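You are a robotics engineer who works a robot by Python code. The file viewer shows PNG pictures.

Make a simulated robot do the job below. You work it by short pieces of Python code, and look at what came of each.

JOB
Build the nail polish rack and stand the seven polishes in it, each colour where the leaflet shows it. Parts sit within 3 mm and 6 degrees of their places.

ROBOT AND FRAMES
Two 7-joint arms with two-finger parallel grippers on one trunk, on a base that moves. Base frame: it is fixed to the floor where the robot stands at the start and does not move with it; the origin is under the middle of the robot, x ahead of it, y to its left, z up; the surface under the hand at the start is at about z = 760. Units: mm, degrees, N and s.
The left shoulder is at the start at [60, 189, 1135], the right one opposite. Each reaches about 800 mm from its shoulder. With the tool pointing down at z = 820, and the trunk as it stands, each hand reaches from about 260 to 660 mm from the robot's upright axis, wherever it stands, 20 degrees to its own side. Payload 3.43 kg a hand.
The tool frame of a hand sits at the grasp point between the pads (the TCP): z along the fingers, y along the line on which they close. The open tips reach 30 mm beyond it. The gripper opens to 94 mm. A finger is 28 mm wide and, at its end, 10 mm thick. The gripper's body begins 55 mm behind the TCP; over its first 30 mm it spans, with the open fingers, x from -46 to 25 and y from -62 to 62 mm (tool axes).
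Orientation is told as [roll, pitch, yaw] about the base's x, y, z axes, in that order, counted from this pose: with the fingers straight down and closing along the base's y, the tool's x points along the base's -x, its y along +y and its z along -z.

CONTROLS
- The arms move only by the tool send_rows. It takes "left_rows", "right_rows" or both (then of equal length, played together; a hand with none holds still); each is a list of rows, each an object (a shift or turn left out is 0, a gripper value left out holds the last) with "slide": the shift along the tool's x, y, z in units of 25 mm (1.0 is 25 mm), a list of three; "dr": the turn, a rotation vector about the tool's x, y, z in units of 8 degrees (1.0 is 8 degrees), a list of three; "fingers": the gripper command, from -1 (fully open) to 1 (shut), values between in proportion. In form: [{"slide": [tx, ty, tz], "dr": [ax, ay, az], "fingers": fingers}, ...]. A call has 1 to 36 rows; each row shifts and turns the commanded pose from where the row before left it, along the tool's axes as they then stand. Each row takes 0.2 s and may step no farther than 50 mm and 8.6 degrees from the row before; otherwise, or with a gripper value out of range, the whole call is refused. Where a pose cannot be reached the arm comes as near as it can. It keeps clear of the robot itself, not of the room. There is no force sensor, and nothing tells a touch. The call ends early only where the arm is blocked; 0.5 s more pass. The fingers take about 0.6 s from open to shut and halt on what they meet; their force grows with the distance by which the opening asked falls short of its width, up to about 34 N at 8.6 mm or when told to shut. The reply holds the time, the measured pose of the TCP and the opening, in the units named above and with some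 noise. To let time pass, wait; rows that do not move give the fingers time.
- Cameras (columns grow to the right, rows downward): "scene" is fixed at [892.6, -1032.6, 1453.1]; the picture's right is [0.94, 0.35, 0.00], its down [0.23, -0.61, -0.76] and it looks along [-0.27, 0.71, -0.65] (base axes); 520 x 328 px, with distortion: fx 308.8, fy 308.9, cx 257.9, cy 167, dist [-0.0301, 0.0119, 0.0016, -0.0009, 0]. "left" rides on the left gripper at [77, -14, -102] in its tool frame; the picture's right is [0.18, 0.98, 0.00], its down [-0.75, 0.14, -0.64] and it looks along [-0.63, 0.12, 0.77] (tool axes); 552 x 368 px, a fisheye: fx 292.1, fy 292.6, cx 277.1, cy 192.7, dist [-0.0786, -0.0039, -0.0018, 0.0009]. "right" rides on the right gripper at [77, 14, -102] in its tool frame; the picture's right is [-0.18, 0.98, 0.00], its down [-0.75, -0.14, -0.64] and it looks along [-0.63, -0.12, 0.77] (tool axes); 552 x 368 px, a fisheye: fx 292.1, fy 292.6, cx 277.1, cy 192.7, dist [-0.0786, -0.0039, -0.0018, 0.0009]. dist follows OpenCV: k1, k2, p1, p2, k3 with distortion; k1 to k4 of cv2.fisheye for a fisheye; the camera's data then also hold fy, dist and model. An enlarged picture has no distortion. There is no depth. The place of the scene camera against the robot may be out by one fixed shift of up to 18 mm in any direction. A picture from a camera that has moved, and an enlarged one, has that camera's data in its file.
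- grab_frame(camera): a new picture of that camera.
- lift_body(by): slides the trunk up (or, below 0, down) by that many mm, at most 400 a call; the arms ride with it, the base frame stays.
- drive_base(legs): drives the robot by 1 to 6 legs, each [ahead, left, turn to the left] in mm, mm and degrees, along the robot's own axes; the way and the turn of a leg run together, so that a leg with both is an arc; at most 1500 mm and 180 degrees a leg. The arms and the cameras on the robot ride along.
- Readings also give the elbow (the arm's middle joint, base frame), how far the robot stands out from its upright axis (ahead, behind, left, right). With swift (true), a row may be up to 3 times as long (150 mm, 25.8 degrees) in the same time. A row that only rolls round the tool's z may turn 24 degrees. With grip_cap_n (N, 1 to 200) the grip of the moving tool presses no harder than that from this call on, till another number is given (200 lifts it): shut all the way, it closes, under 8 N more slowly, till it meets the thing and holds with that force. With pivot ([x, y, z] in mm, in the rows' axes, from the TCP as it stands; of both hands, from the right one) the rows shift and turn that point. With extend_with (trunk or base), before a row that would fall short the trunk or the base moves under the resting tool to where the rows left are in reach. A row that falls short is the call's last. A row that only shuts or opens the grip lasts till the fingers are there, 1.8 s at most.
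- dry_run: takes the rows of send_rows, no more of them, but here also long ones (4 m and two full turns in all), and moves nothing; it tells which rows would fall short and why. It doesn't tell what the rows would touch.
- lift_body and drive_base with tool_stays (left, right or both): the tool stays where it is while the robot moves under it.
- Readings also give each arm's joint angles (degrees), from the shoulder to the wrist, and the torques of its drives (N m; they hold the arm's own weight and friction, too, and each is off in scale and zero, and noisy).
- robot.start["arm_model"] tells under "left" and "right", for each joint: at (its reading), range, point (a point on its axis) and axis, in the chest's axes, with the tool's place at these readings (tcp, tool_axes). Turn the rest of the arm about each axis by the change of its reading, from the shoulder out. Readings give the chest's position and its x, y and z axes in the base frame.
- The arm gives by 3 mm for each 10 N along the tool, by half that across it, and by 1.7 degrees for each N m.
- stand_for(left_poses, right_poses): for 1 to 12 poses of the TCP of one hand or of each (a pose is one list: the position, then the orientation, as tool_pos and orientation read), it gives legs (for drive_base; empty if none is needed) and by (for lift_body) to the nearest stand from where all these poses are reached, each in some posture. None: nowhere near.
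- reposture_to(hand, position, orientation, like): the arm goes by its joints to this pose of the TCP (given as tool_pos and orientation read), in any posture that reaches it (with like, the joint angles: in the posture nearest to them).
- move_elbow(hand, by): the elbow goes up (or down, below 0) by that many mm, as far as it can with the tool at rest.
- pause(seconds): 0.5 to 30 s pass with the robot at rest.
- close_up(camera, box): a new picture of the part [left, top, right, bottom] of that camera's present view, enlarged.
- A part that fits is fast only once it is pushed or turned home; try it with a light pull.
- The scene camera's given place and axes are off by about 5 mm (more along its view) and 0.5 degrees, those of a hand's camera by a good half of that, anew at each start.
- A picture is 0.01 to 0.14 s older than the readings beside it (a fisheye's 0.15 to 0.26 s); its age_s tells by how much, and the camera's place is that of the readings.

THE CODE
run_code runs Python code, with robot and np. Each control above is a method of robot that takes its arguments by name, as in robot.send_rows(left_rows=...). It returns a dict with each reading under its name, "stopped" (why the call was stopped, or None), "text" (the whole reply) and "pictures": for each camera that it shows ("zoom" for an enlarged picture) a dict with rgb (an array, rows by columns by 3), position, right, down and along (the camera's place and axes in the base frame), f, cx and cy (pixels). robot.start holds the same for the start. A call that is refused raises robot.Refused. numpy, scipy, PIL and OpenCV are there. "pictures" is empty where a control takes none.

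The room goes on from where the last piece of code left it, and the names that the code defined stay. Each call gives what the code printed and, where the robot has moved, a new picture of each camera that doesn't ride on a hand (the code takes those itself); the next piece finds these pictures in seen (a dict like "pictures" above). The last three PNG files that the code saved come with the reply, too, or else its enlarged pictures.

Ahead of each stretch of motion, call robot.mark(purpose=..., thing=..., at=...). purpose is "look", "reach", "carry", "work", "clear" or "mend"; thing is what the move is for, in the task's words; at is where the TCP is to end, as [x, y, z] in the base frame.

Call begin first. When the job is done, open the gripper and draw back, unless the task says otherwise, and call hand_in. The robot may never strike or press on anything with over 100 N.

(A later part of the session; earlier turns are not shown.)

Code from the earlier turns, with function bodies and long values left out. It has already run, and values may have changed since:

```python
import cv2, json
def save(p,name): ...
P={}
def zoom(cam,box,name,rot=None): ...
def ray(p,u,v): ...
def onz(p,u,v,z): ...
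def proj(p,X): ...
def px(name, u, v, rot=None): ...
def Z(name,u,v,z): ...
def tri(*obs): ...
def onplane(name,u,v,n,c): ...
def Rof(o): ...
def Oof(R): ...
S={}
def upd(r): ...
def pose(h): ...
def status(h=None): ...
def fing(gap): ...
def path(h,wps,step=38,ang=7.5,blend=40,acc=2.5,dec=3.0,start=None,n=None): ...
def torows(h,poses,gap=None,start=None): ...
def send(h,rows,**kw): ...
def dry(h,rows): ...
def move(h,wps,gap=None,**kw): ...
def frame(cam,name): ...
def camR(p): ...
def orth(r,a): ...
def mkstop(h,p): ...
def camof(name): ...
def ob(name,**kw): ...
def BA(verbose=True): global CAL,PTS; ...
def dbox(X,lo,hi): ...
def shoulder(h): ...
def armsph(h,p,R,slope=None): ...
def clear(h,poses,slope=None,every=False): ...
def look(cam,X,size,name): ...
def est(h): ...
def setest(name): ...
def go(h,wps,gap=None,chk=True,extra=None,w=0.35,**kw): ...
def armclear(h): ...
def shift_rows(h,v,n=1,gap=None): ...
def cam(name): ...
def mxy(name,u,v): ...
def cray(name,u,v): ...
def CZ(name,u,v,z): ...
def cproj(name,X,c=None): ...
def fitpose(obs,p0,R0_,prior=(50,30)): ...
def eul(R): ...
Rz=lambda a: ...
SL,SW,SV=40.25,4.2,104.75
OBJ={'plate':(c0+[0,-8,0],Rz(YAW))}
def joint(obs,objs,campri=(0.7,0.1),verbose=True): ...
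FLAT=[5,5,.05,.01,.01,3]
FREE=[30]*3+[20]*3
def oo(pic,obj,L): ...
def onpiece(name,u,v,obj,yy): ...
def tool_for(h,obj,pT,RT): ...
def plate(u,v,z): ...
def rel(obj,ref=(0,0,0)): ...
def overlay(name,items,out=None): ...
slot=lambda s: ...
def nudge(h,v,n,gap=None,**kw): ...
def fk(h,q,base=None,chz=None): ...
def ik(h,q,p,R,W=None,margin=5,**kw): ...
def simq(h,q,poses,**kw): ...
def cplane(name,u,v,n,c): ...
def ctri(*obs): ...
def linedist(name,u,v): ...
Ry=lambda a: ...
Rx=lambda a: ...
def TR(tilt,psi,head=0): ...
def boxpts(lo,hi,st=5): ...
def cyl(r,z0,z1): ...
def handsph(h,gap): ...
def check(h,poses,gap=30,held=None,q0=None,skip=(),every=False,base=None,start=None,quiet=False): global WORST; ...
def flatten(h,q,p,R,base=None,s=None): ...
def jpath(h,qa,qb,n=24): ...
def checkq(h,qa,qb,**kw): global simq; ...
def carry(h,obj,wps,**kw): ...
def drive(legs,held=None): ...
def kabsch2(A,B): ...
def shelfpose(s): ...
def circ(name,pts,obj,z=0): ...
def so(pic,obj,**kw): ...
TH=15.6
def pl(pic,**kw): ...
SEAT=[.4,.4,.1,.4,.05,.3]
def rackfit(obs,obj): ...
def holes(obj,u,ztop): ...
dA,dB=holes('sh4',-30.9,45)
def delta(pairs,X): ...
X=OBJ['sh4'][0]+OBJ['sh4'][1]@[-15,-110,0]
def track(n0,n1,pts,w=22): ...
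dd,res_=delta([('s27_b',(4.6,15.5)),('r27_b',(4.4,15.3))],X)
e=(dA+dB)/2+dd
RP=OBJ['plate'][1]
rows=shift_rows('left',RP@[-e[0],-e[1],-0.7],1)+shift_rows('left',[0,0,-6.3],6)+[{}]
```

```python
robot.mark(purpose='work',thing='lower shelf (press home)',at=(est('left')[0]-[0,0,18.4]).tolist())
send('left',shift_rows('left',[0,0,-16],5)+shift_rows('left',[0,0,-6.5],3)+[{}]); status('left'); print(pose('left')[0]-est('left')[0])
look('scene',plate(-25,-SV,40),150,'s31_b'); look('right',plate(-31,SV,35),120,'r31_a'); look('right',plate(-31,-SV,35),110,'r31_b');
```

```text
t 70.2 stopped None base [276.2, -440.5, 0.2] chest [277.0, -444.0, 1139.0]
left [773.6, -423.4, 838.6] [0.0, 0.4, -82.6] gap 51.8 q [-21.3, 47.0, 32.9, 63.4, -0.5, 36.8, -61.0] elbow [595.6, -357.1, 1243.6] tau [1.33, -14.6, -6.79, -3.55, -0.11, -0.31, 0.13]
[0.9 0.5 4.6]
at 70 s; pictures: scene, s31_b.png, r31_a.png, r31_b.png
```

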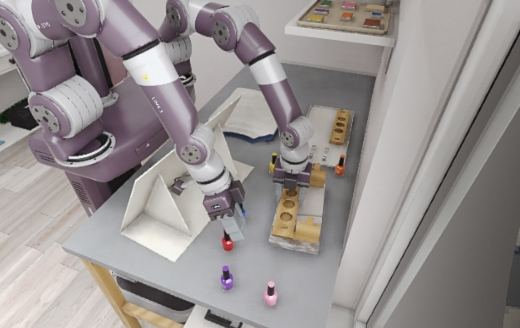

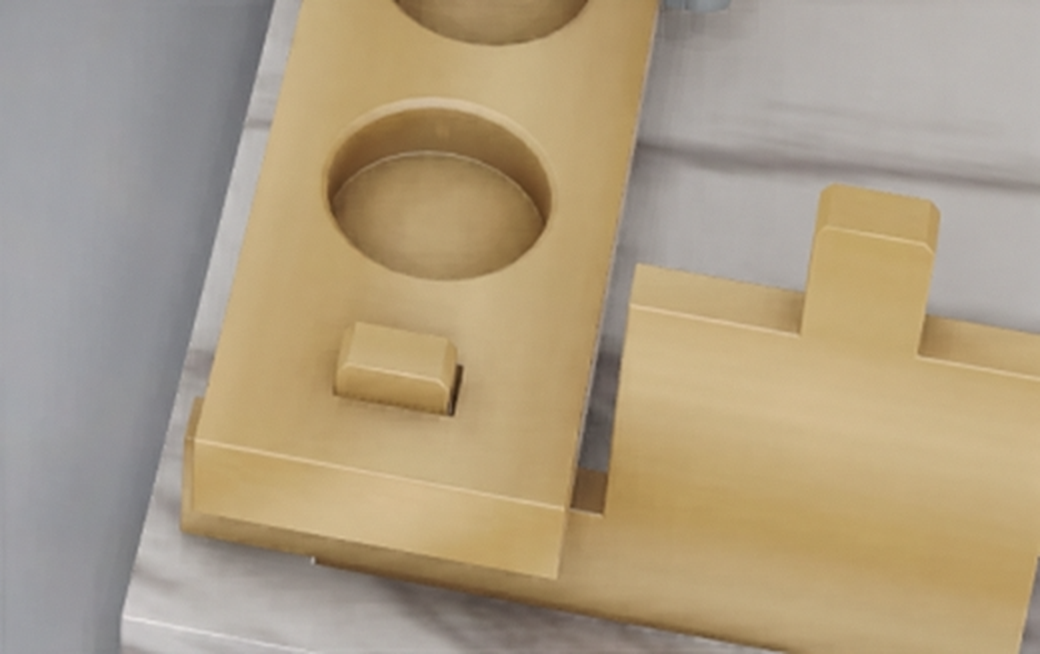

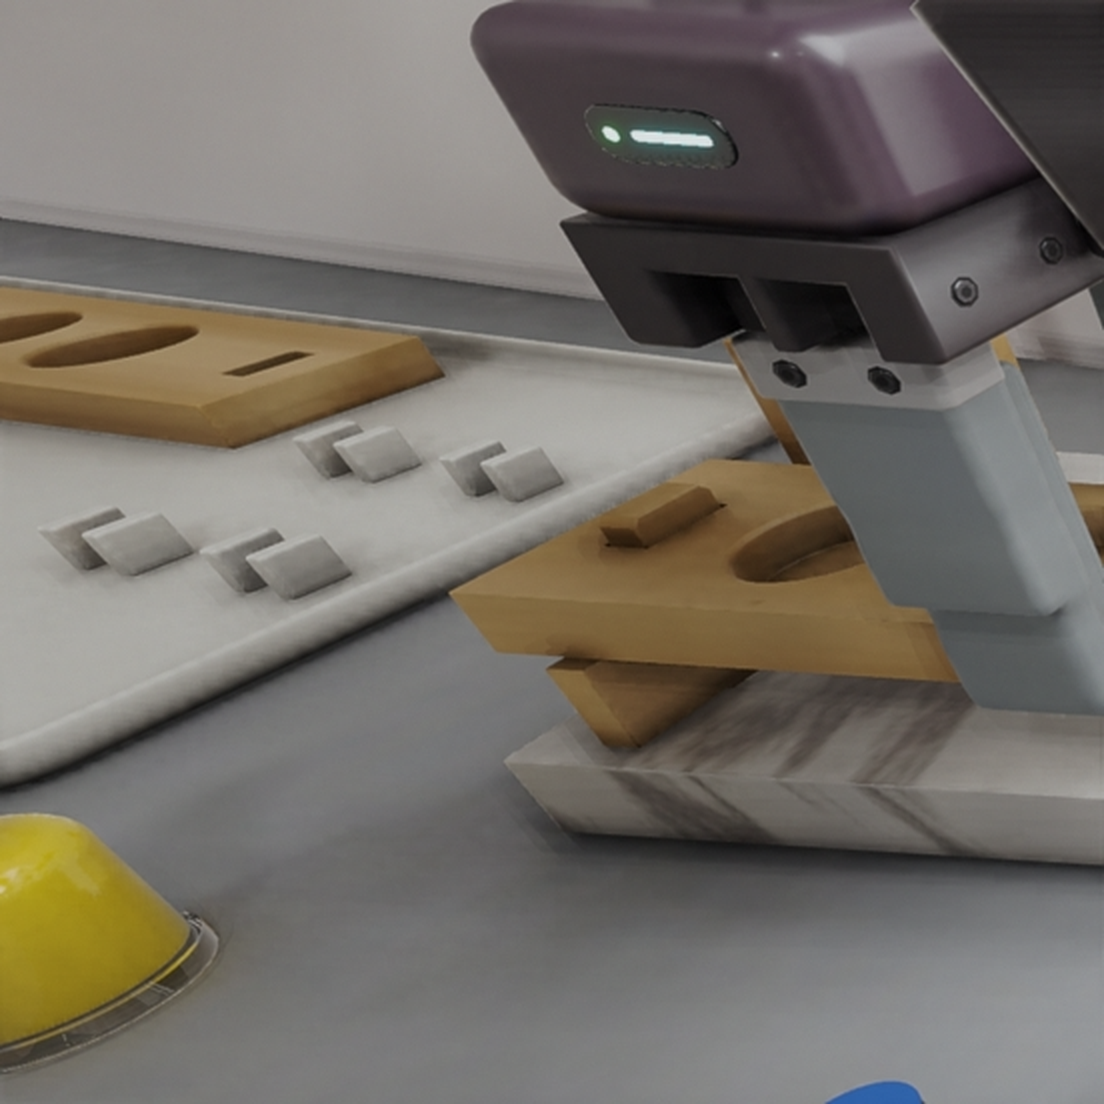

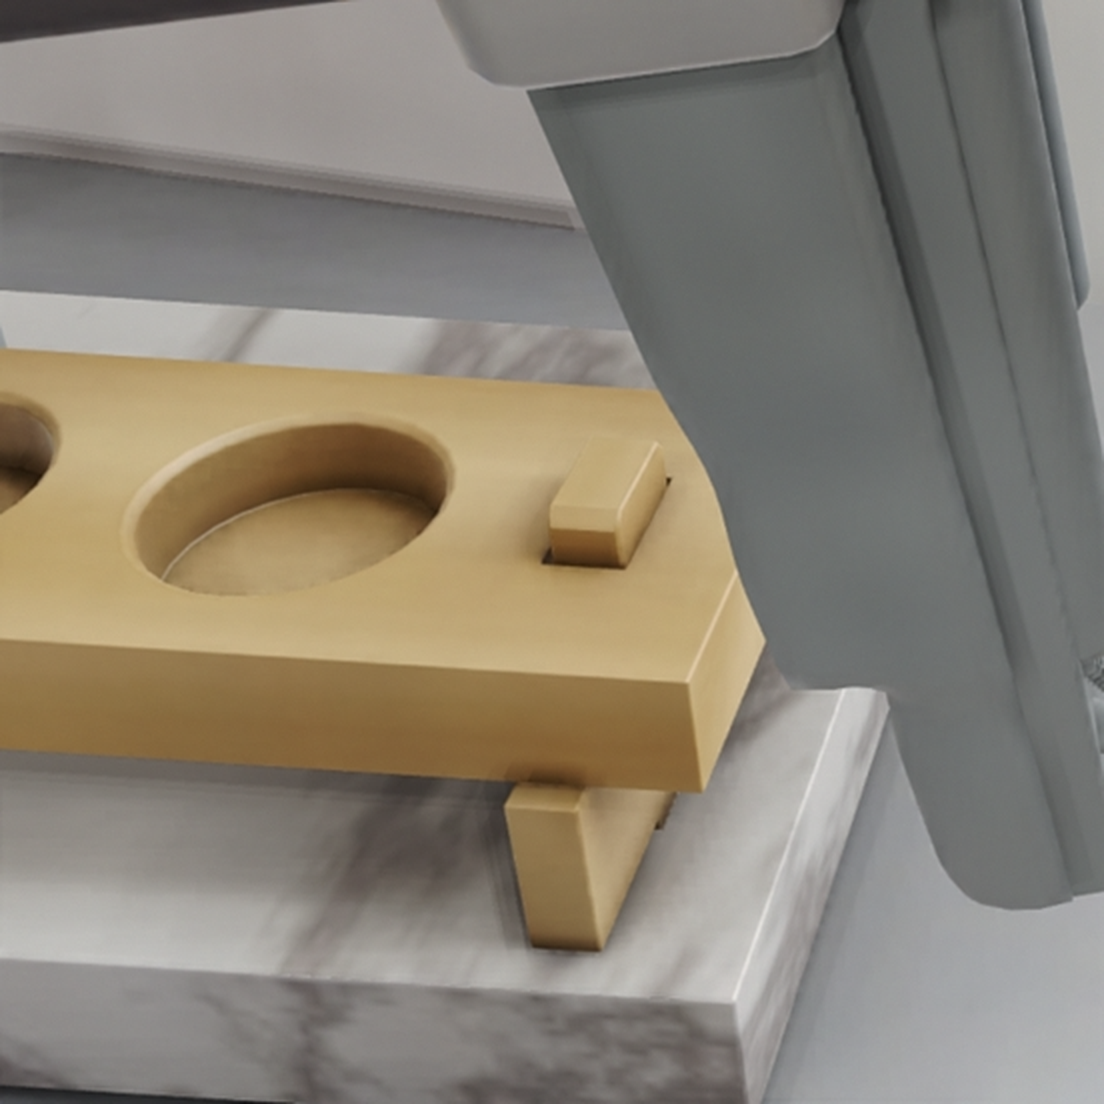

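```python
OBJ['sh4']=(plate(-30.9,0,21.4+TH),OBJ['plate'][1])
c3,R3=OBJ['sh3']; y3=eul(R3)[2]
def lean(phi,yaw): return Rz(yaw)@Rx(phi)@TR(0,-90)
def leanpose(c,Rr,phi,off,zc=767.2):
    R=lean(phi,eul(Rr)[2]); tip=c+Rr@[0,off+7,0]; tip[2]=zc+14*np.sin(np.radians(phi)); return tip-30*R[:,2],R
st=(np.array([773.,-423.5,838.5]),est('left')[1])
for phi,off in [(40,50),(42,60),(36,45)]:
    g,RL=leanpose(c3,R3,phi,off); print('\n',phi,off,g)
    W=[(st[0]+[0,0,32],st[1]),([735,-385,890],TR(2,-84)),([668,-280,890],TR(6,-85,-8)),([668,-120,880],lean(8,0)@np.eye(3)),([745,30,845],lean(phi-8,y3)),(g+[-28,-22,26],RL)]
    ps=path('left',W,start=st,blend=[15,30,50,50,50]); q=check('left',ps,gap=66,every=(phi==40))
    ps2=path('left',[(g+[-3,-12,19],RL),(g+[0,-5,8],RL),(g,RL)],start=ps[-1],step=11); q=check('left',ps2,gap=66,q0=q)
    ps3=path('left',[(g+[-6,0,4],RL),(g+[-72,0,4],RL),(g+[-78,0,0],RL)],start=ps2[-1],step=20); q=check('left',ps3,gap=52,q0=q,skip=('sh3',))
    G3=c3+[-78,0,17.3]; ps4=path('left',[((ps3[-1][0]+G3)/2+[0,0,3],lean(phi/2,y3)),(G3,lean(0,y3))],start=ps3[-1]); q=check('left',ps4,gap=60,q0=q,skip=('sh3',))
```

```text
40 50 [839.3 118.6 799.2]
0 [ 773.  -423.5  845.8] q [-22.  47.  32.  63.  -0.  38. -61.] err 0.1 slope 52 {'sh4': 4}
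1 [ 770.9 -421.4  867.2] q [-22.  43.  32.  65.  -0.  40. -61.] err 0.0 slope 51 {'sh4': 18}
2 [ 748.3 -398.3  883. ] q [-20.  34.  37.  74.  -1.  34. -63.] err 0.0 slope 54 {}
3 [ 725.9 -370.3  889.5] q [-18.  27.  41.  82.  -1.  29. -66.] err 0.1 slope 59 {}
4 [ 706.  -339.6  890. ] q [-14.  21.  44.  88.  -1.  23. -69.] err 0.0 slope 63 {}
5 [ 687.  -308.4  889.9] q [-10.  16.  47.  94.  -1.  18. -75.] err 0.0 slope 67 {}
6 [ 673.7 -274.4  889.1] q [ -4.  13.  49.  98.   1.  15. -83.] err 0.0 slope 70 {}
7 [ 668.2 -238.4  887.4] q [  1.  13.  49.  98.  -5.  16. -83.] err 0.0 slope 70 {'wallshelf': 26}
8 [ 668.  -201.8  885.1] q [  6.  15.  48.  96. -10.  18. -84.] err 0.0 slope 69 {'wallshelf': 19}
9 [ 668.1 -165.3  882.8] q [ 11.  16.  48.  94. -15.  20. -86.] err 0.0 slope 68 {'wallshelf': 16}
10 [ 671.9 -129.2  879.3] q [ 16.  19.  47.  91. -20.  22. -87.] err 0.0 slope 67 {'wallshelf': 13}
11 [682.1 -94.6 873.7] q [ 18.  22.  48.  85. -29.  24. -81.] err 0.0 slope 65 {'wallshelf': 8}
12 [697.6 -62.2 866.5] q [ 19.  26.  49.  78. -39.  27. -74.] err 0.3 slope 63 {'wallshelf': 3}
13 [714.  -30.4 859.1] q [ 20.  30.  49.  70. -46.  30. -69.] err 0.1 slope 60 {'wallshelf': 0}
14 [730.7   1.3 851.6] q [ 21.  36.  49.  63. -52.  34. -65.] err 0.1 slope 58 {'wallshelf': -2}
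15 [750.4  31.1 844.1] q [ 22.  43.  46.  55. -57.  38. -63.] err 0.1 slope 55 {'wallshelf': -1}
16 [773.5  58.5 836.5] q [ 23.  52.  41.  47. -56.  40. -67.] err 0.0 slope 50 {'wallshelf': 2, 'sh3': 26}
17 [794.4  79.7 830.2] q [ 24.  61.  34.  40. -56.  44. -70.] err 0.3 slope 46 {'wallshelf': 10, 'sh3': 20}
18 [807.1  92.4 826.4] q [ 24.  67.  30.  36. -56.  46. -72.] err 0.0 slope 43 {'wallshelf': 18, 'sh3': 16}
19 [811.3  96.6 825.2] q [ 24.  70.  28.  34. -55.  46. -73.] err 0.2 slope 42 {'wallshelf': 22, 'sh3': 15}
rows 20 max err 0.3 end q [ 24.  70.  28.  34. -55.  46. -73.] slope 42 | near: {'wallshelf': (-2, 14), 'a': (33, 4), 'sh4': (4, 0), 'sh3': (15, 19), 'plate': (31, 0), 'yellow': (31, 6), 'clothes': (34, 12), 'tray': (41, 15)}
rows 8 max err 0.3 end q [ 25. 101. -11.  33. -49.  51. -83.] slope 32 | near: {'wallshelf': (23, 0), 'sh3': (5, 5)}
rows 7 max err 0.2 end q [ 29.  77.   3.  67. -74.  37. -54.] slope 57 | near: {'wallshelf': (4, 5), 'tray': (14, 6)}
rows 9 max err 0.3 end q [  38.   84.   -9.   58.   -0.   47. -126.] slope 43 | near: {'wallshelf': (3, 1), 'tray': (10, 0)}

 42 60 [838.9 127.8 798.9]
rows 20 max err 0.2 end q [ 24.  71.  27.  33. -58.  47. -72.] slope 41 | near: {'wallshelf': (-1, 14), 'a': (33, 4), 'sh4': (4, 0), 'sh3': (15, 19), 'plate': (31, 0), 'yellow': (31, 6), 'clothes': (34, 12), 'tray': (40, 15)}
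rows 8 max err 0.3 end q [ 25. 104. -11.  27. -50.  53. -85.] slope 30 | near: {'wallshelf': (29, 0), 'sh3': (5, 5)}
rows 7 max err 0.0 end q [ 29.  77.   6.  64. -76.  38. -53.] slope 57 | near: {'wallshelf': (10, 5), 'tray': (14, 6)}
rows 9 max err 0.2 end q [  38.   83.   -8.   57.   -0.   47. -126.] slope 43 | near: {'wallshelf': (6, 3), 'tray': (10, 0)}

 36 45 [839.4 115.3 799.7]
rows 20 max err 0.3 end q [ 25.  69.  26.  36. -50.  45. -78.] slope 41 | near: {'wallshelf': (-4, 15), 'a': (33, 4), 'sh4': (4, 0), 'sh3': (15, 19), 'plate': (31, 0), 'yellow': (31, 6), 'clothes': (34, 12), 'tray': (41, 16)}
rows 8 max err 0.3 end q [ 26. 100. -10.  32. -43.  51. -88.] slope 31 | near: {'wallshelf': (18, 0), 'sh3': (5, 5)}
rows 7 max err 0.2 end q [ 29.  75.   5.  66. -67.  35. -61.] slope 56 | near: {'wallshelf': (4, 4), 'tray': (15, 6)}
rows 8 max err 0.3 end q [  38.   83.   -7.   57.   -0.   47. -126.] slope 43 | near: {'wallshelf': (4, 0), 'tray': (11, 1)}
at 70 s; pictures: none, as the robot has not moved
```

```python
import time
def wsclear(h,poses,q0):
    qs=simq(h,q0,poses); out=[]
    for (p,R),(q,e) in zip(poses,qs):
        t,Rt,pts,ax=fk(h,q); w=p-205*R[:,2]; f=pts[4]-pts[5]; f/=np.linalg.norm(f)
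        A=np.array([w+s*f for s in range(0,290,20)]+[pts[3]+w-pts[5]]); rr=np.r_[42,38,42,45,43,39,[35]*9,58]
        out.append((dbox(A,[674,-224,1199],[945,650,1250])-rr).min()-20*max(0,e-1)-3*max(0,9-abs(q[5]))-3*max(0,abs(q[6])-160))
    return min(out),qs[-1][0]
def plan3(x):
    phi,off,x1,t1,l1,x2,y2,t2,l2,t3,bx=x
    g,RL=leanpose(c3,R3,phi,off)
    W=[(st[0]+[0,0,32],st[1]),([735,-385,890],TR(2,-84)),([668,-280,890],TR(6,-85,-8)),([x1,-110,878],Ry(-t1)@lean(l1,0)),([x2,y2,842],Ry(-t2)@lean(l2,y3)),(g+[-30,-15,30],Ry(-t3)@RL)]
    W2=[(g+[-3,-8,19],RL),(g+[0,-4,8],RL),(g,RL)]
    W3=[(g+[-6,0,3.5],RL),(g+[-bx+6,0,3.5],RL),(g+[-bx,0,0],RL)]
    G3=c3+[-bx,0,17.3]; W4=[((W3[-1][0]+G3)/2+[0,0,3],lean(phi/2,y3)),(G3,lean(0,y3))]
    return W,W2,W3,W4
def score(x,v=False):
    W,W2,W3,W4=plan3(x); q=S['left_joint angles']; s=st; cs=[]
    for w,kw in[(W,dict(blend=[15,30,50,50,50])),(W2,dict(step=14)),(W3,dict(step=25)),(W4,{})]:
        ps=path('left',w,start=s,**kw); c,q=wsclear('left',ps,q); cs.append(c); s=ps[-1]
        if v: print(round(c),q.round(0))
    return min(cs)+0.1*np.mean(cs)
lo=np.array([30,20,655,0,0,690,20,0,0,0,76]); hi=np.array([55,75,690,18,25,770,130,28,50,12,82])
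rng=np.random.default_rng(0); best=np.array([45,55,668,10,8,725,80,15,28,6,80.]); bs=score(best); t0=time.time(); n=0
while time.time()-t0<45:
    x=np.clip(best+(hi-lo)*rng.normal(0,.12,11)*(rng.random(11)<.5),lo,hi); s=score(x); n+=1
    if s>bs: best,bs=x,s
print(n,best,bs); score(best,True)
```

```text
123 [ 39.6  67.9 668.5  15.6   7.4 729.1  88.9  13.7  24.5   6.5  77.9] 32.50553680452576
28 [ 27.  64.  42.  22. -54.  41. -75.]
45 [ 27. 106. -10.  18. -44.  55. -92.]
59 [ 31.  64.  45.  24. -58.  41. -75.]
36 [  38.   74.   14.   42.   -0.   50. -126.]
at 70 s; pictures: none, as the robot has not moved
```

```python
x3=np.array([41.5,62,668,16,7.5,729,86,14,25,6.5,78]); score(x3,True)
W,W2,W3,W4=plan3(x3)
ps=path('left',W,start=st,blend=[15,30,50,50,50]); q=check('left',ps,gap=66)
ps2=path('left',W2,start=ps[-1],step=14); check('left',ps2,gap=66,q0=q)
print(dry('left',torows('left',ps+ps2,start=(st[0]-[0,0,4],st[1]))))
```

```text
28 [ 26.  64.  45.  20. -57.  42. -71.]
48 [ 26. 106. -13.  24. -48.  54. -87.]
8 [ 29.  80.  -1.  68. -75.  37. -53.]
5 [  38.   84.  -11.   59.   -0.   47. -126.]
rows 21 max err 0.3 end q [ 26.  64.  45.  20. -57.  42. -71.] slope 38 | near: {'wallshelf': (36, 7), 'a': (33, 4), 'sh4': (4, 0), 'sh3': (23, 20), 'plate': (31, 0), 'yellow': (31, 6), 'clothes': (25, 12), 'tray': (31, 16)}
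rows 7 max err 0.2 end q [ 26. 106. -13.  24. -48.  54. -87.] slope 28 | near: {'sh3': (5, 4)}
every row is in reach
at 70 s; pictures: scene
```

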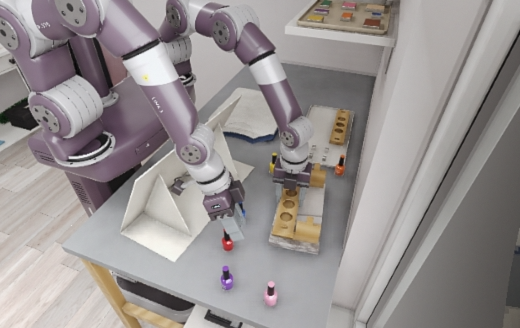

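```python
for phi,off,t2,t3 in [(41.5,50,14,6.5),(41.5,42,16,8),(41.5,34,18,9),(45,45,16,8),(45,35,18,9),(38,35,18,9)]:
    x=np.array([phi,off,668,16,7.5,729,80,t2,25,t3,78]); print(phi,off,t2,t3); score(x,True)
```

```text
41.5 50 14 6.5
28 [ 25.  62.  47.  20. -57.  43. -70.]
43 [ 24. 101. -12.  34. -52.  51. -81.]
3 [ 28.  79.  -1.  70. -76.  38. -51.]
1 [  38.   85.  -11.   59.   -0.   47. -126.]
41.5 42 16 8
28 [ 24.  60.  51.  18. -58.  42. -68.]
39 [ 24. 100. -12.  38. -53.  51. -78.]
0 [ 27.  79.  -2.  72. -77.  38. -49.]
-1 [  38.   85.  -12.   60.   -0.   47. -126.]
41.5 34 18 9
28 [ 24.  58.  55.  16. -58.  42. -66.]
36 [ 23.  94.  -4.  36. -54.  50. -77.]
4 [ 26.  71.  14.  62. -75.  39. -50.]
2 [  38.   81.   -4.   55.   -0.   47. -126.]
45 45 16 8
29 [ 24.  61.  53.  15. -62.  44. -64.]
34 [ 23. 101. -13.  38. -58.  51. -74.]
-1 [ 27.  80.  -2.  72. -82.  40. -44.]
-2 [  38.   85.  -12.   60.   -0.   47. -126.]
45 35 18 9
29 [ 23.  59.  56.  13. -63.  44. -62.]
28 [ 22.  99. -12.  41. -59.  51. -71.]
-5 [ 25.  80.  -3.  74. -82.  41. -42.]
-5 [  38.   86.  -13.   60.   -0.   47. -126.]
38 35 18 9
29 [ 25.  57.  53.  20. -54.  40. -71.]
36 [ 24.  95.  -6.  36. -48.  50. -82.]
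2 [ 28.  72.  10.  65. -70.  36. -56.]
2 [  38.   82.   -5.   56.   -0.   47. -126.]
at 70 s; pictures: none, as the robot has not moved
```

```python
for phi,off,bx in [(41,64,58),(41,64,62),(38,58,60),(44,72,60)]:
    x=np.array([phi,off,668,16,7.5,729,86,14,25,6.5,bx]); print(phi,off,bx); score(x,True)
    W,W2,W3,W4=plan3(x); ps=path('left',W+W2[-1:],start=st,step=70,ang=15)+path('left',W3+W4+[(W4[-1][0]+[0,0,12],W4[-1][1])],start=W2[-1],step=40,ang=10)
    print(dry('left',torows('left',ps,start=(st[0]-[0,0,4],st[1]))))
```

```text
41 64 58
28 [ 27.  64.  44.  20. -56.  42. -72.]
48 [ 26. 110. -18.  24. -47.  55. -89.]
12 [ 29.  91. -18.  69. -68.  39. -61.]
9 [  36.   89.  -12.   50.   -0.   53. -125.]
every row is in reach
41 64 62
28 [ 27.  64.  44.  20. -56.  42. -72.]
48 [ 26. 110. -18.  24. -47.  55. -89.]
11 [ 29.  91. -19.  71. -70.  39. -60.]
8 [  37.   88.  -12.   53.   -0.   51. -125.]
every row is in reach
38 58 60
28 [ 27.  63.  43.  22. -52.  41. -76.]
41 [ 26. 105. -10.  22. -43.  55. -91.]
17 [ 29.  77.  10.  53. -62.  38. -67.]
13 [  36.   89.  -13.   52.   -0.   52. -125.]
every row is in reach
44 72 60
29 [ 27.  66.  44.  17. -60.  43. -70.]
55 [ 26. 108. -11.  18. -50.  55. -88.]
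56 [ 29.  71.  35.  27. -64.  44. -70.]
30 [  36.   89.  -13.   52.   -0.   52. -125.]
every row is in reach
at 70 s; pictures: scene
```

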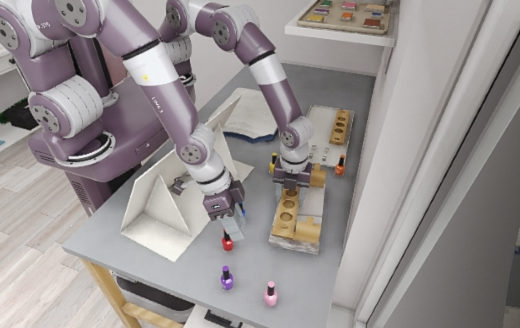

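```python
def worstcase(h,p,R):
    w=p-205*R[:,2]; sh=shoulder(h); d=w-sh; d[2]=0; D=np.linalg.norm(d); d/=D; best=None
    for s in np.radians(np.arange(85,5,-.25)):
        f=d*np.cos(s)-np.array([0,0,np.sin(s)]); n=d*np.sin(s)+np.array([0,0,np.cos(s)]); el=w-270*f-35*n
        if np.linalg.norm(el-sh)<=320.5: break
    else: return -99,0,0
    A=np.array([w-t*f for t in range(0,290,20)]+[el]); rr=np.r_[42,38,42,45,43,39,[35]*9,55]; c=dbox(A,[674,-224,1199],[945,650,1250])-rr
    return round(c.min()),round(np.degrees(s)),round(np.degrees(np.arccos(f@R[:,2])))
for phi,off,bx in [(41,64,58),(44,72,60),(48,80,60),(52,90,60),(56,95,60),(52,90,68),(56,100,68)]:
    g,RL=leanpose(c3,R3,phi,off); G3=c3+[-bx,0,17.3]; e=g+[-bx,0,0]
    print(phi,off,bx,'pre',worstcase('left',g+[-3,-8,19],RL),'grip',worstcase('left',g,RL),'slid',worstcase('left',e+[0,0,3],RL),'turn',[worstcase('left',e+(G3-e)*t+[0,0,2],lean(phi*(1-t),y3))[0] for t in(.2,.4,.6,.8)],[worstcase('left',e+(G3-e)*t**1.6+[0,0,2],lean(phi*(1-t),y3))[0] for t in(.2,.4,.6,.8)],'end',worstcase('left',G3,lean(0,y3)),'lift',worstcase('left',G3+[0,0,12],lean(0,y3)))
```

```text
41 64 58 pre (46, 34, 50) grip (-99, 0, 0) slid (12, 52, 39) turn [9, 10, 14, 21] [12, 15, 19, 25] end (35, 37, 53) lift (28, 36, 54)
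44 72 60 pre (55, 34, 51) grip (-99, 0, 0) slid (15, 52, 40) turn [11, 10, 13, 20] [14, 15, 18, 24] end (34, 37, 53) lift (26, 37, 53)
48 80 60 pre (69, 33, 52) grip (-99, 0, 0) slid (20, 53, 43) turn [14, 11, 13, 20] [17, 16, 19, 24] end (34, 37, 53) lift (26, 37, 53)
52 90 60 pre (96, 30, 55) grip (-99, 0, 0) slid (29, 53, 45) turn [16, 12, 14, 19] [22, 19, 20, 24] end (34, 37, 53) lift (26, 37, 53)
56 95 60 pre (-99, 0, 0) grip (-99, 0, 0) slid (38, 53, 48) turn [19, 13, 13, 18] [24, 20, 20, 23] end (34, 37, 53) lift (26, 37, 53)
52 90 68 pre (96, 30, 55) grip (-99, 0, 0) slid (25, 55, 45) turn [13, 10, 10, 16] [18, 16, 17, 21] end (30, 40, 50) lift (22, 40, 50)
56 100 68 pre (-99, 0, 0) grip (-99, 0, 0) slid (36, 54, 48) turn [18, 12, 11, 16] [23, 19, 18, 21] end (30, 40, 50) lift (22, 40, 50)
at 70 s; pictures: none, as the robot has not moved
```

```python
x3=np.array([44,64,668,16,7.5,729,86,14,26,6.5,59]); score(x3,True)
robot.mark(purpose='clear',thing='lower shelf',at=[773,-423.5,870])
send('left',shift_rows('left',[0,0,4],1)+[{'fingers':fing(66)},{'fingers':fing(66)}]); status('left')
st=est('left'); W,W2,W3,W4=plan3(x3); print(st[0])
ps=path('left',W,start=st,blend=[15,30,50,50,50]); q=check('left',ps,gap=66); assert WORST['wallshelf'][0]>25
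robot.mark(purpose='reach',thing='upper shelf',at=W2[-1][0].tolist())
go('left',W,blend=[15,30,50,50,50],extra=[{}])
look('left',c3+[0,60,0],200,'l32_a'); look('scene',c3+[-20,40,20],330,'s32');
```

```text
29 [ 26.  65.  46.  17. -60.  44. -69.]
48 [ 25. 106. -11.  24. -52.  54. -84.]
15 [ 28.  81.   4.  57. -73.  41. -57.]
9 [  36.   90.  -13.   51.   -0.   52. -125.]
t 71.1 stopped None base [276.2, -440.5, 0.2] chest [278.1, -444.2, 1137.1]
left [773.2, -423.4, 838.8] [0.0, 0.4, -82.8] gap 65.8 q [-21.4, 46.6, 33.1, 63.8, -0.6, 36.7, -60.9] elbow [593.5, -352.0, 1244.6] tau [1.27, -19.76, -8.7, -4.31, -0.01, -0.05, 0.19]
[ 772.7 -423.9  838. ]
rows 21 max err 0.2 end q [ 26.  65.  46.  17. -60.  44. -69.] slope 38 | near: {'wallshelf': (36, 7), 'a': (33, 4), 'sh4': (4, 0), 'sh3': (23, 20), 'plate': (31, 0), 'yellow': (31, 6), 'clothes': (25, 12), 'tray': (30, 16)}
reading - aim [0.36 1.04 2.49] [ 0.02 -0.32  0.06] rows 21
t 76.2 stopped None base [276.2, -440.5, 0.2] chest [278.0, -442.4, 1138.7]
left [809.2, 117.1, 831.0] [9.4, 43.4, -81.5] gap 65.8 q [26.4, 63.7, 46.1, 19.0, -61.2, 42.7, -67.7] elbow [581.7, -128.1, 1124.5] tau [0.82, -22.42, -9.24, -4.83, -0.65, 0.13, 0.28]
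forearm slope 38.8
at 76 s; pictures: scene, l32_a.png, s32.png
```

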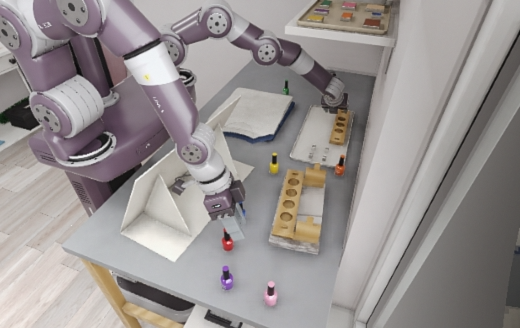

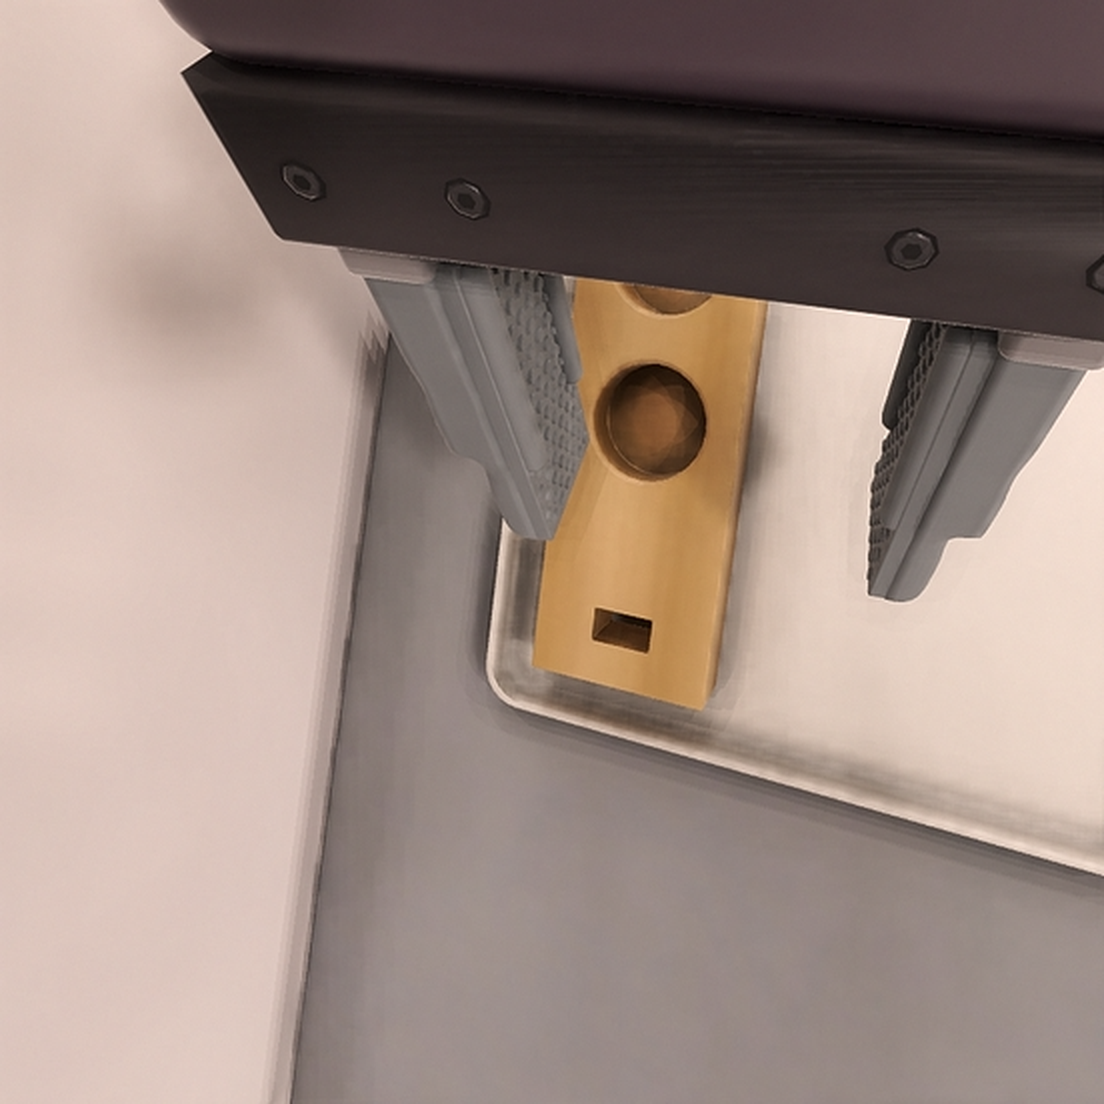

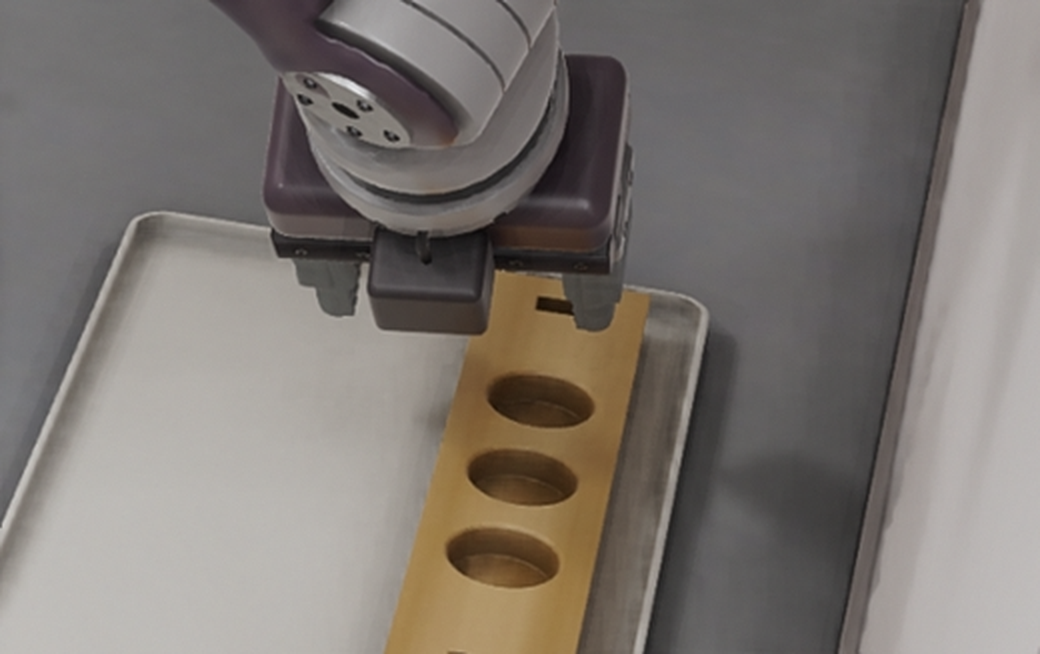

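```python
joint(so('l32_a','sh3',BL=(532,664),FL=(704,710),fBL=(592,640),fFL=(649,653),fFR=(653,618),fBR=(595,606)),{'sh3':OBJ['sh3']+([.1]*3+[.02]*3,)}); setest('l32_a'); print(est('left')[0])
c3,R3=OBJ['sh3']
for z in [770,772]:
    print(z,[R3.T@(CZ('l32_a',*q,z)-c3) for q in [(499,560),(491,560),(495,620),(487,620)]],[R3.T@(CZ('s32',*q,z)-c3) for q in [(690,400),(697,400)]],[R3.T@(CZ('l24_a',*q,z)-c3) for q in [(170,690),(158,686),(300,415)]])
zoom('left',[305,110,365,170],'l32_z')
```

```text
rms px 1.36 []
sh3 [840.55  80.92 779.95] [ 0.   -0.    1.94] sd [0.1  0.1  0.1  0.02 0.02 0.02]
[808.6 118.2 831.2]
770 [array([45.8, 97.2, -9.9]), array([48.5, 97.7, -9.9]), array([ 44.8, 116.1, -10. ]), array([ 47.6, 116.8, -10. ])] [array([44.2, 77.3, -9.9]), array([46.3, 78. , -9.9])] [array([41. , 91.3, -9.9]), array([44.7, 90.8, -9.9]), array([42.9, 27.3, -9.9])]
772 [array([44.7, 96.4, -7.9]), array([47.3, 96.9, -7.9]), array([ 43.7, 115.1,  -8. ]), array([ 46.4, 115.8,  -8. ])] [array([44.2, 73.8, -7.9]), array([46.3, 74.5, -7.9])] [array([39. , 91.1, -7.9]), array([42.6, 90.7, -7.9]), array([40.9, 27.9, -7.9])]
at 76 s; pictures: l32_z.png
```

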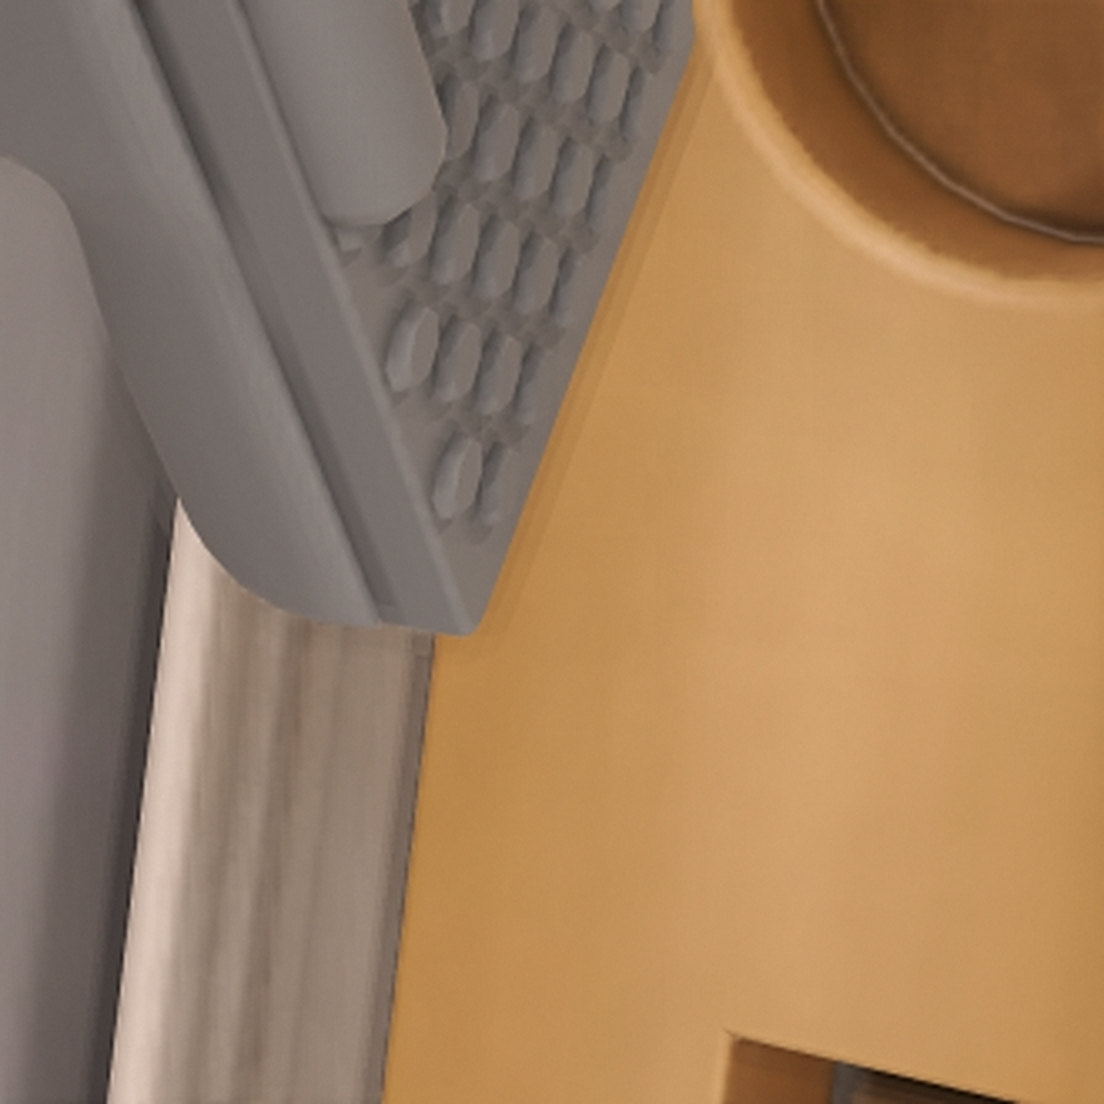

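```python
g,RL=leanpose(c3,R3,44,64,zc=767.5)
W2=[(g+[-1,-8,21],RL),(g+[0,-3,8],RL),(g,RL)]
check('left',path('left',W2,start=est('left'),step=11),gap=60)
go('left',W2,gap=60,step=11,extra=[{}]); check('left',[est('left')],gap=60)
look('left',c3+[0,70,0],130,'l33_a');
```

```text
rows 8 max err 0.2 end q [ 25. 105. -10.  23. -52.  54. -84.] slope 28 | near: {'wallshelf': (42, 3), 'sh3': (2, 5)}
reading - aim [-1.84 -0.56 -0.11] [ 0.19  0.36 -0.19] rows 8
t 78.2 stopped None base [276.2, -440.5, 0.2] chest [277.3, -442.8, 1127.7]
left [837.0, 130.5, 798.7] [-0.5, 44.2, -88.6] gap 59.8 q [25.4, 96.0, 5.8, 16.7, -52.1, 54.1, -84.5] elbow [611.6, -120.7, 1046.9] tau [1.42, -23.93, -9.85, -5.49, -0.71, 0.06, 0.25]
forearm slope 28.5
rows 1 max err 0.1 end q [ 25. 104.  -8.  23. -52.  54. -84.] slope 29 | near: {'sh3': (1, 0)}
at 78 s; pictures: scene, l33_a.png
```

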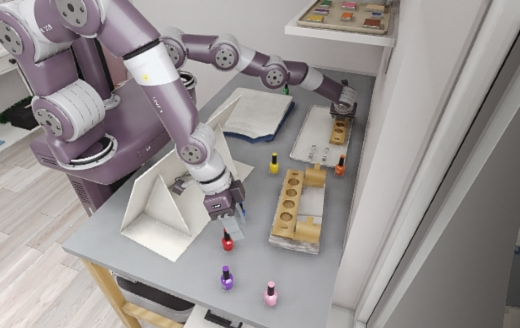

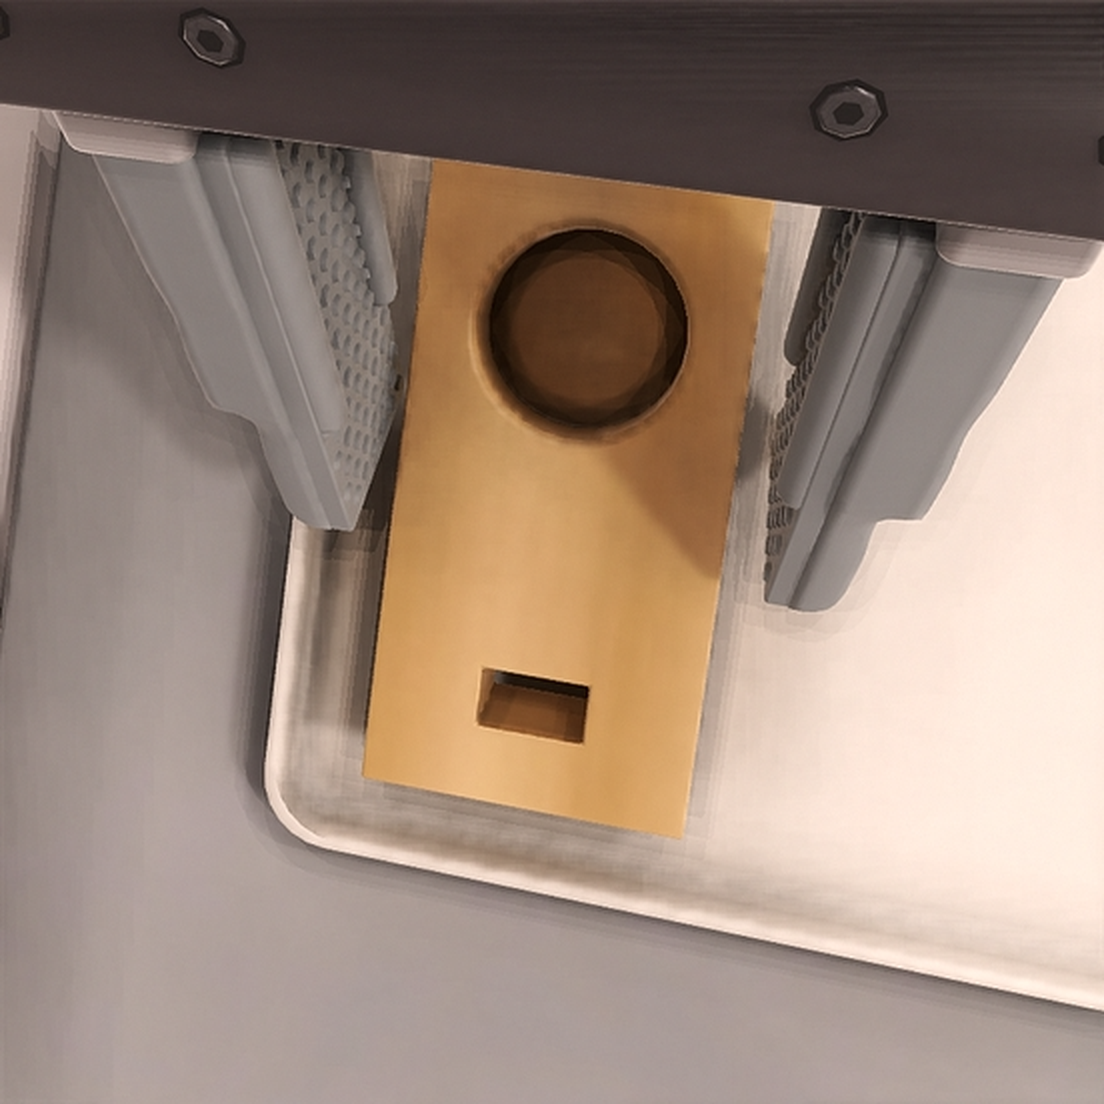

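```python
robot.mark(purpose='carry',thing='upper shelf (draw it forward from under the wall shelf)',at=(g-59*R3[:,0]).tolist())
send('left',[{'fingers':1.0}]*3); status('left'); assert 47<S['left_finger_gap']<56
p,R=est('left'); u3=R3[:,0]
W3=[(p-5*u3+[0,0,3],R),(p-53*u3+[0,0,3],R),(p-59*u3+[0,0,0.3],R)]
check('left',path('left',W3,start=est('left'),step=14),gap=52,skip=('sh3',))
carry('left','sh3',W3,step=14,extra=[{}]); check('left',[est('left')],gap=52,skip=('sh3',))
look('left',OBJ['sh3'][0]+[0,70,0],130,'l34_a'); look('scene',[790,40,790],330,'s34');
```

```text
t 79.1 stopped None base [276.2, -440.5, 0.2] chest [277.1, -443.0, 1127.8]
left [837.5, 130.7, 798.4] [-0.5, 44.3, -88.5] gap 51.6 q [25.4, 97.2, 4.3, 16.5, -52.0, 54.4, -84.9] elbow [612.2, -122.2, 1042.0] tau [1.47, -23.44, -8.88, -4.66, -0.29, -0.23, 0.18]
rows 7 max err 0.2 end q [ 28.  70.  39.  25. -63.  44. -69.] slope 43 | near: {'tray': (32, 6)}
reading - aim [-0.53 -1.37  1.13] [ 0.12  0.31 -0.05] rows 7
t 80.8 stopped None base [276.2, -440.5, 0.2] chest [277.9, -442.7, 1132.4]
left [778.7, 127.5, 800.2] [-0.6, 44.2, -88.6] gap 51.6 q [28.0, 69.6, 31.9, 35.6, -67.2, 42.8, -64.5] elbow [597.3, -112.4, 1123.2] tau [0.84, -22.79, -10.11, -4.6, -0.53, 0.38, 0.25]
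forearm slope 47.1
rows 1 max err 0.1 end q [ 28.  71.  31.  35. -67.  43. -65.] slope 47 | near: {'wallshelf': (41, 0), 'tray': (32, 0)}
at 81 s; pictures: scene, l34_a.png, s34.png
```

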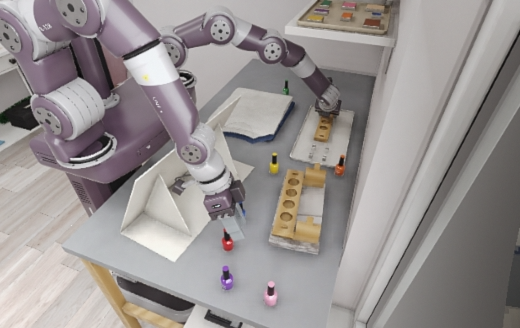

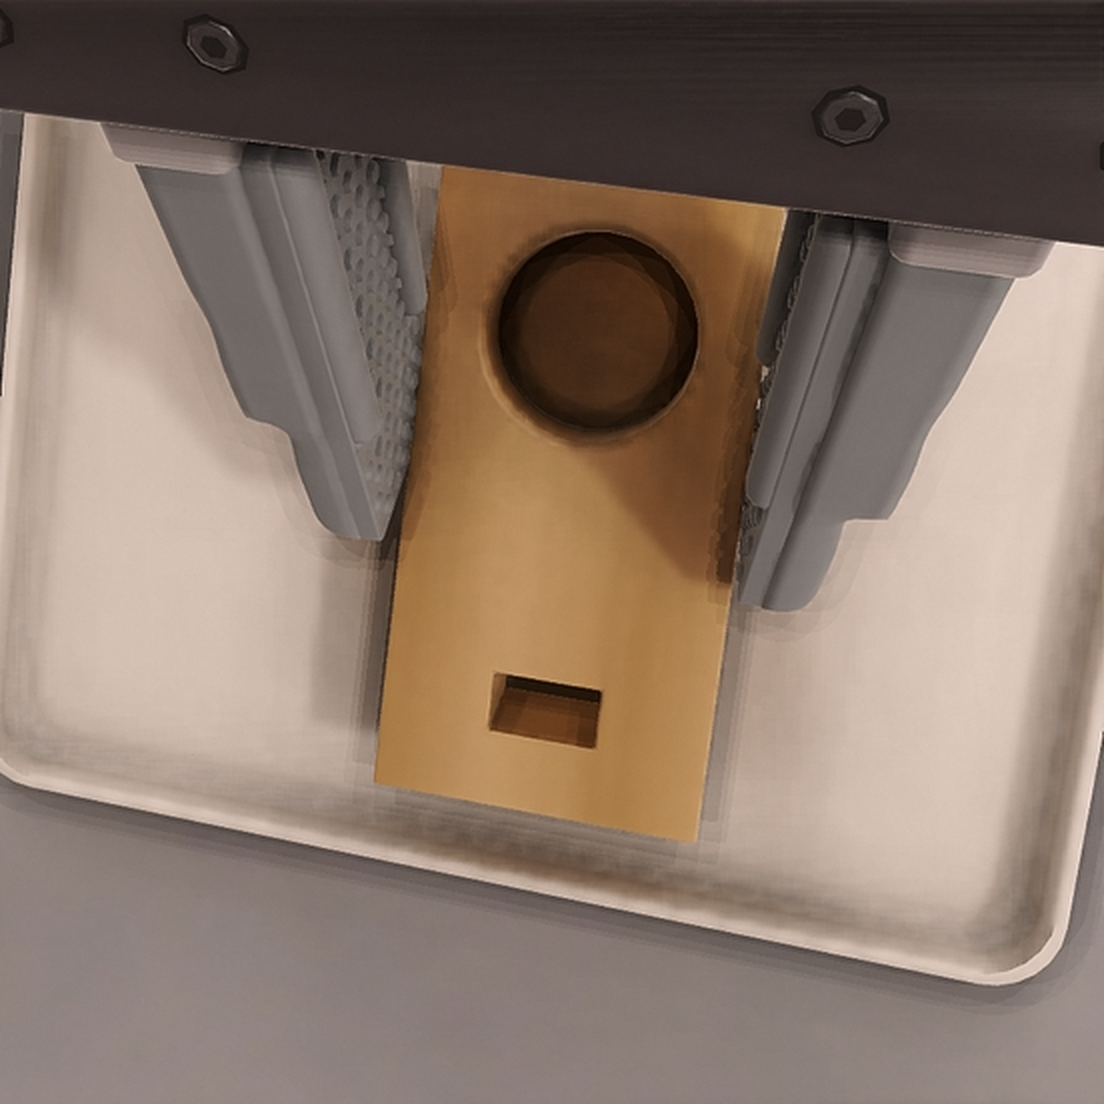

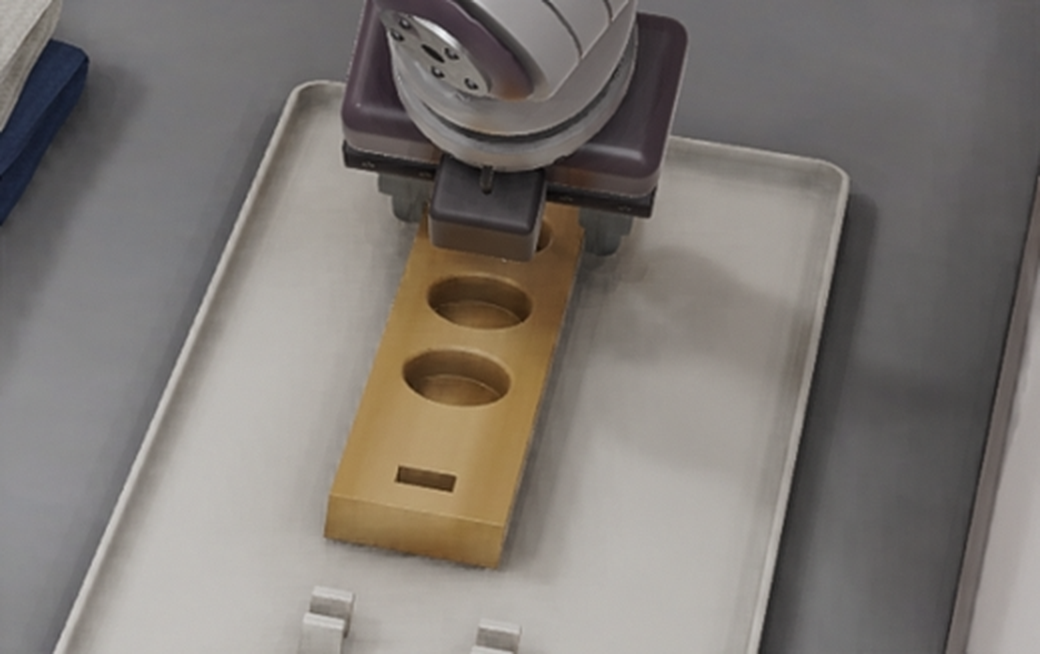

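View /tmp

```text
4.0K	/tmp
```

```python
import time
import os; print(os.getcwd())
obs=so('l34_a','sh3',BL=(374,781),FL=(696,843),fBL=(488,730),fFL=(597,749),fFR=(603,690),fBR=(495,672))+so('s34','sh3',FR=(329,494),BR=(504,525),nFL=(399,465),nBL=(456,475),nBR=(452,492),nFR=(395,482))
print(FREE,FLAT,SEAT)
O=joint(obs,{'sh3':OBJ['sh3']+(FREE,)})
O2=joint(obs,{'sh3':(OBJ['sh3'][0],Rz(1.5),np.array([20,20,3,.3,.3,10]))})
print(est('left')[0],Oof(est('left')[1]))
frame('scene','s35'); frame('left','l35')
look('scene',OBJ['sh3'][0],420,'s35z')
```

```text
/workdir/runs/start0
[30, 30, 30, 20, 20, 20] [5, 5, 0.05, 0.01, 0.01, 3] [0.4, 0.4, 0.1, 0.4, 0.05, 0.3]
rms px 1.07 []
sh3 [781.1   78.21 781.53] [ 0.3  -0.15  2.14] sd [0.37 0.95 0.86 0.28 0.68 0.19]
rms px 1.09 []
sh3 [781.1   78.26 781.26] [ 0.16 -0.03  2.14] sd [0.37 0.92 0.76 0.21 0.27 0.18]
[779.  128.4 799.5] [ -0.3  44.1 -88.4]
at 81 s; pictures: s35.png, l35.png, s35z.png
```

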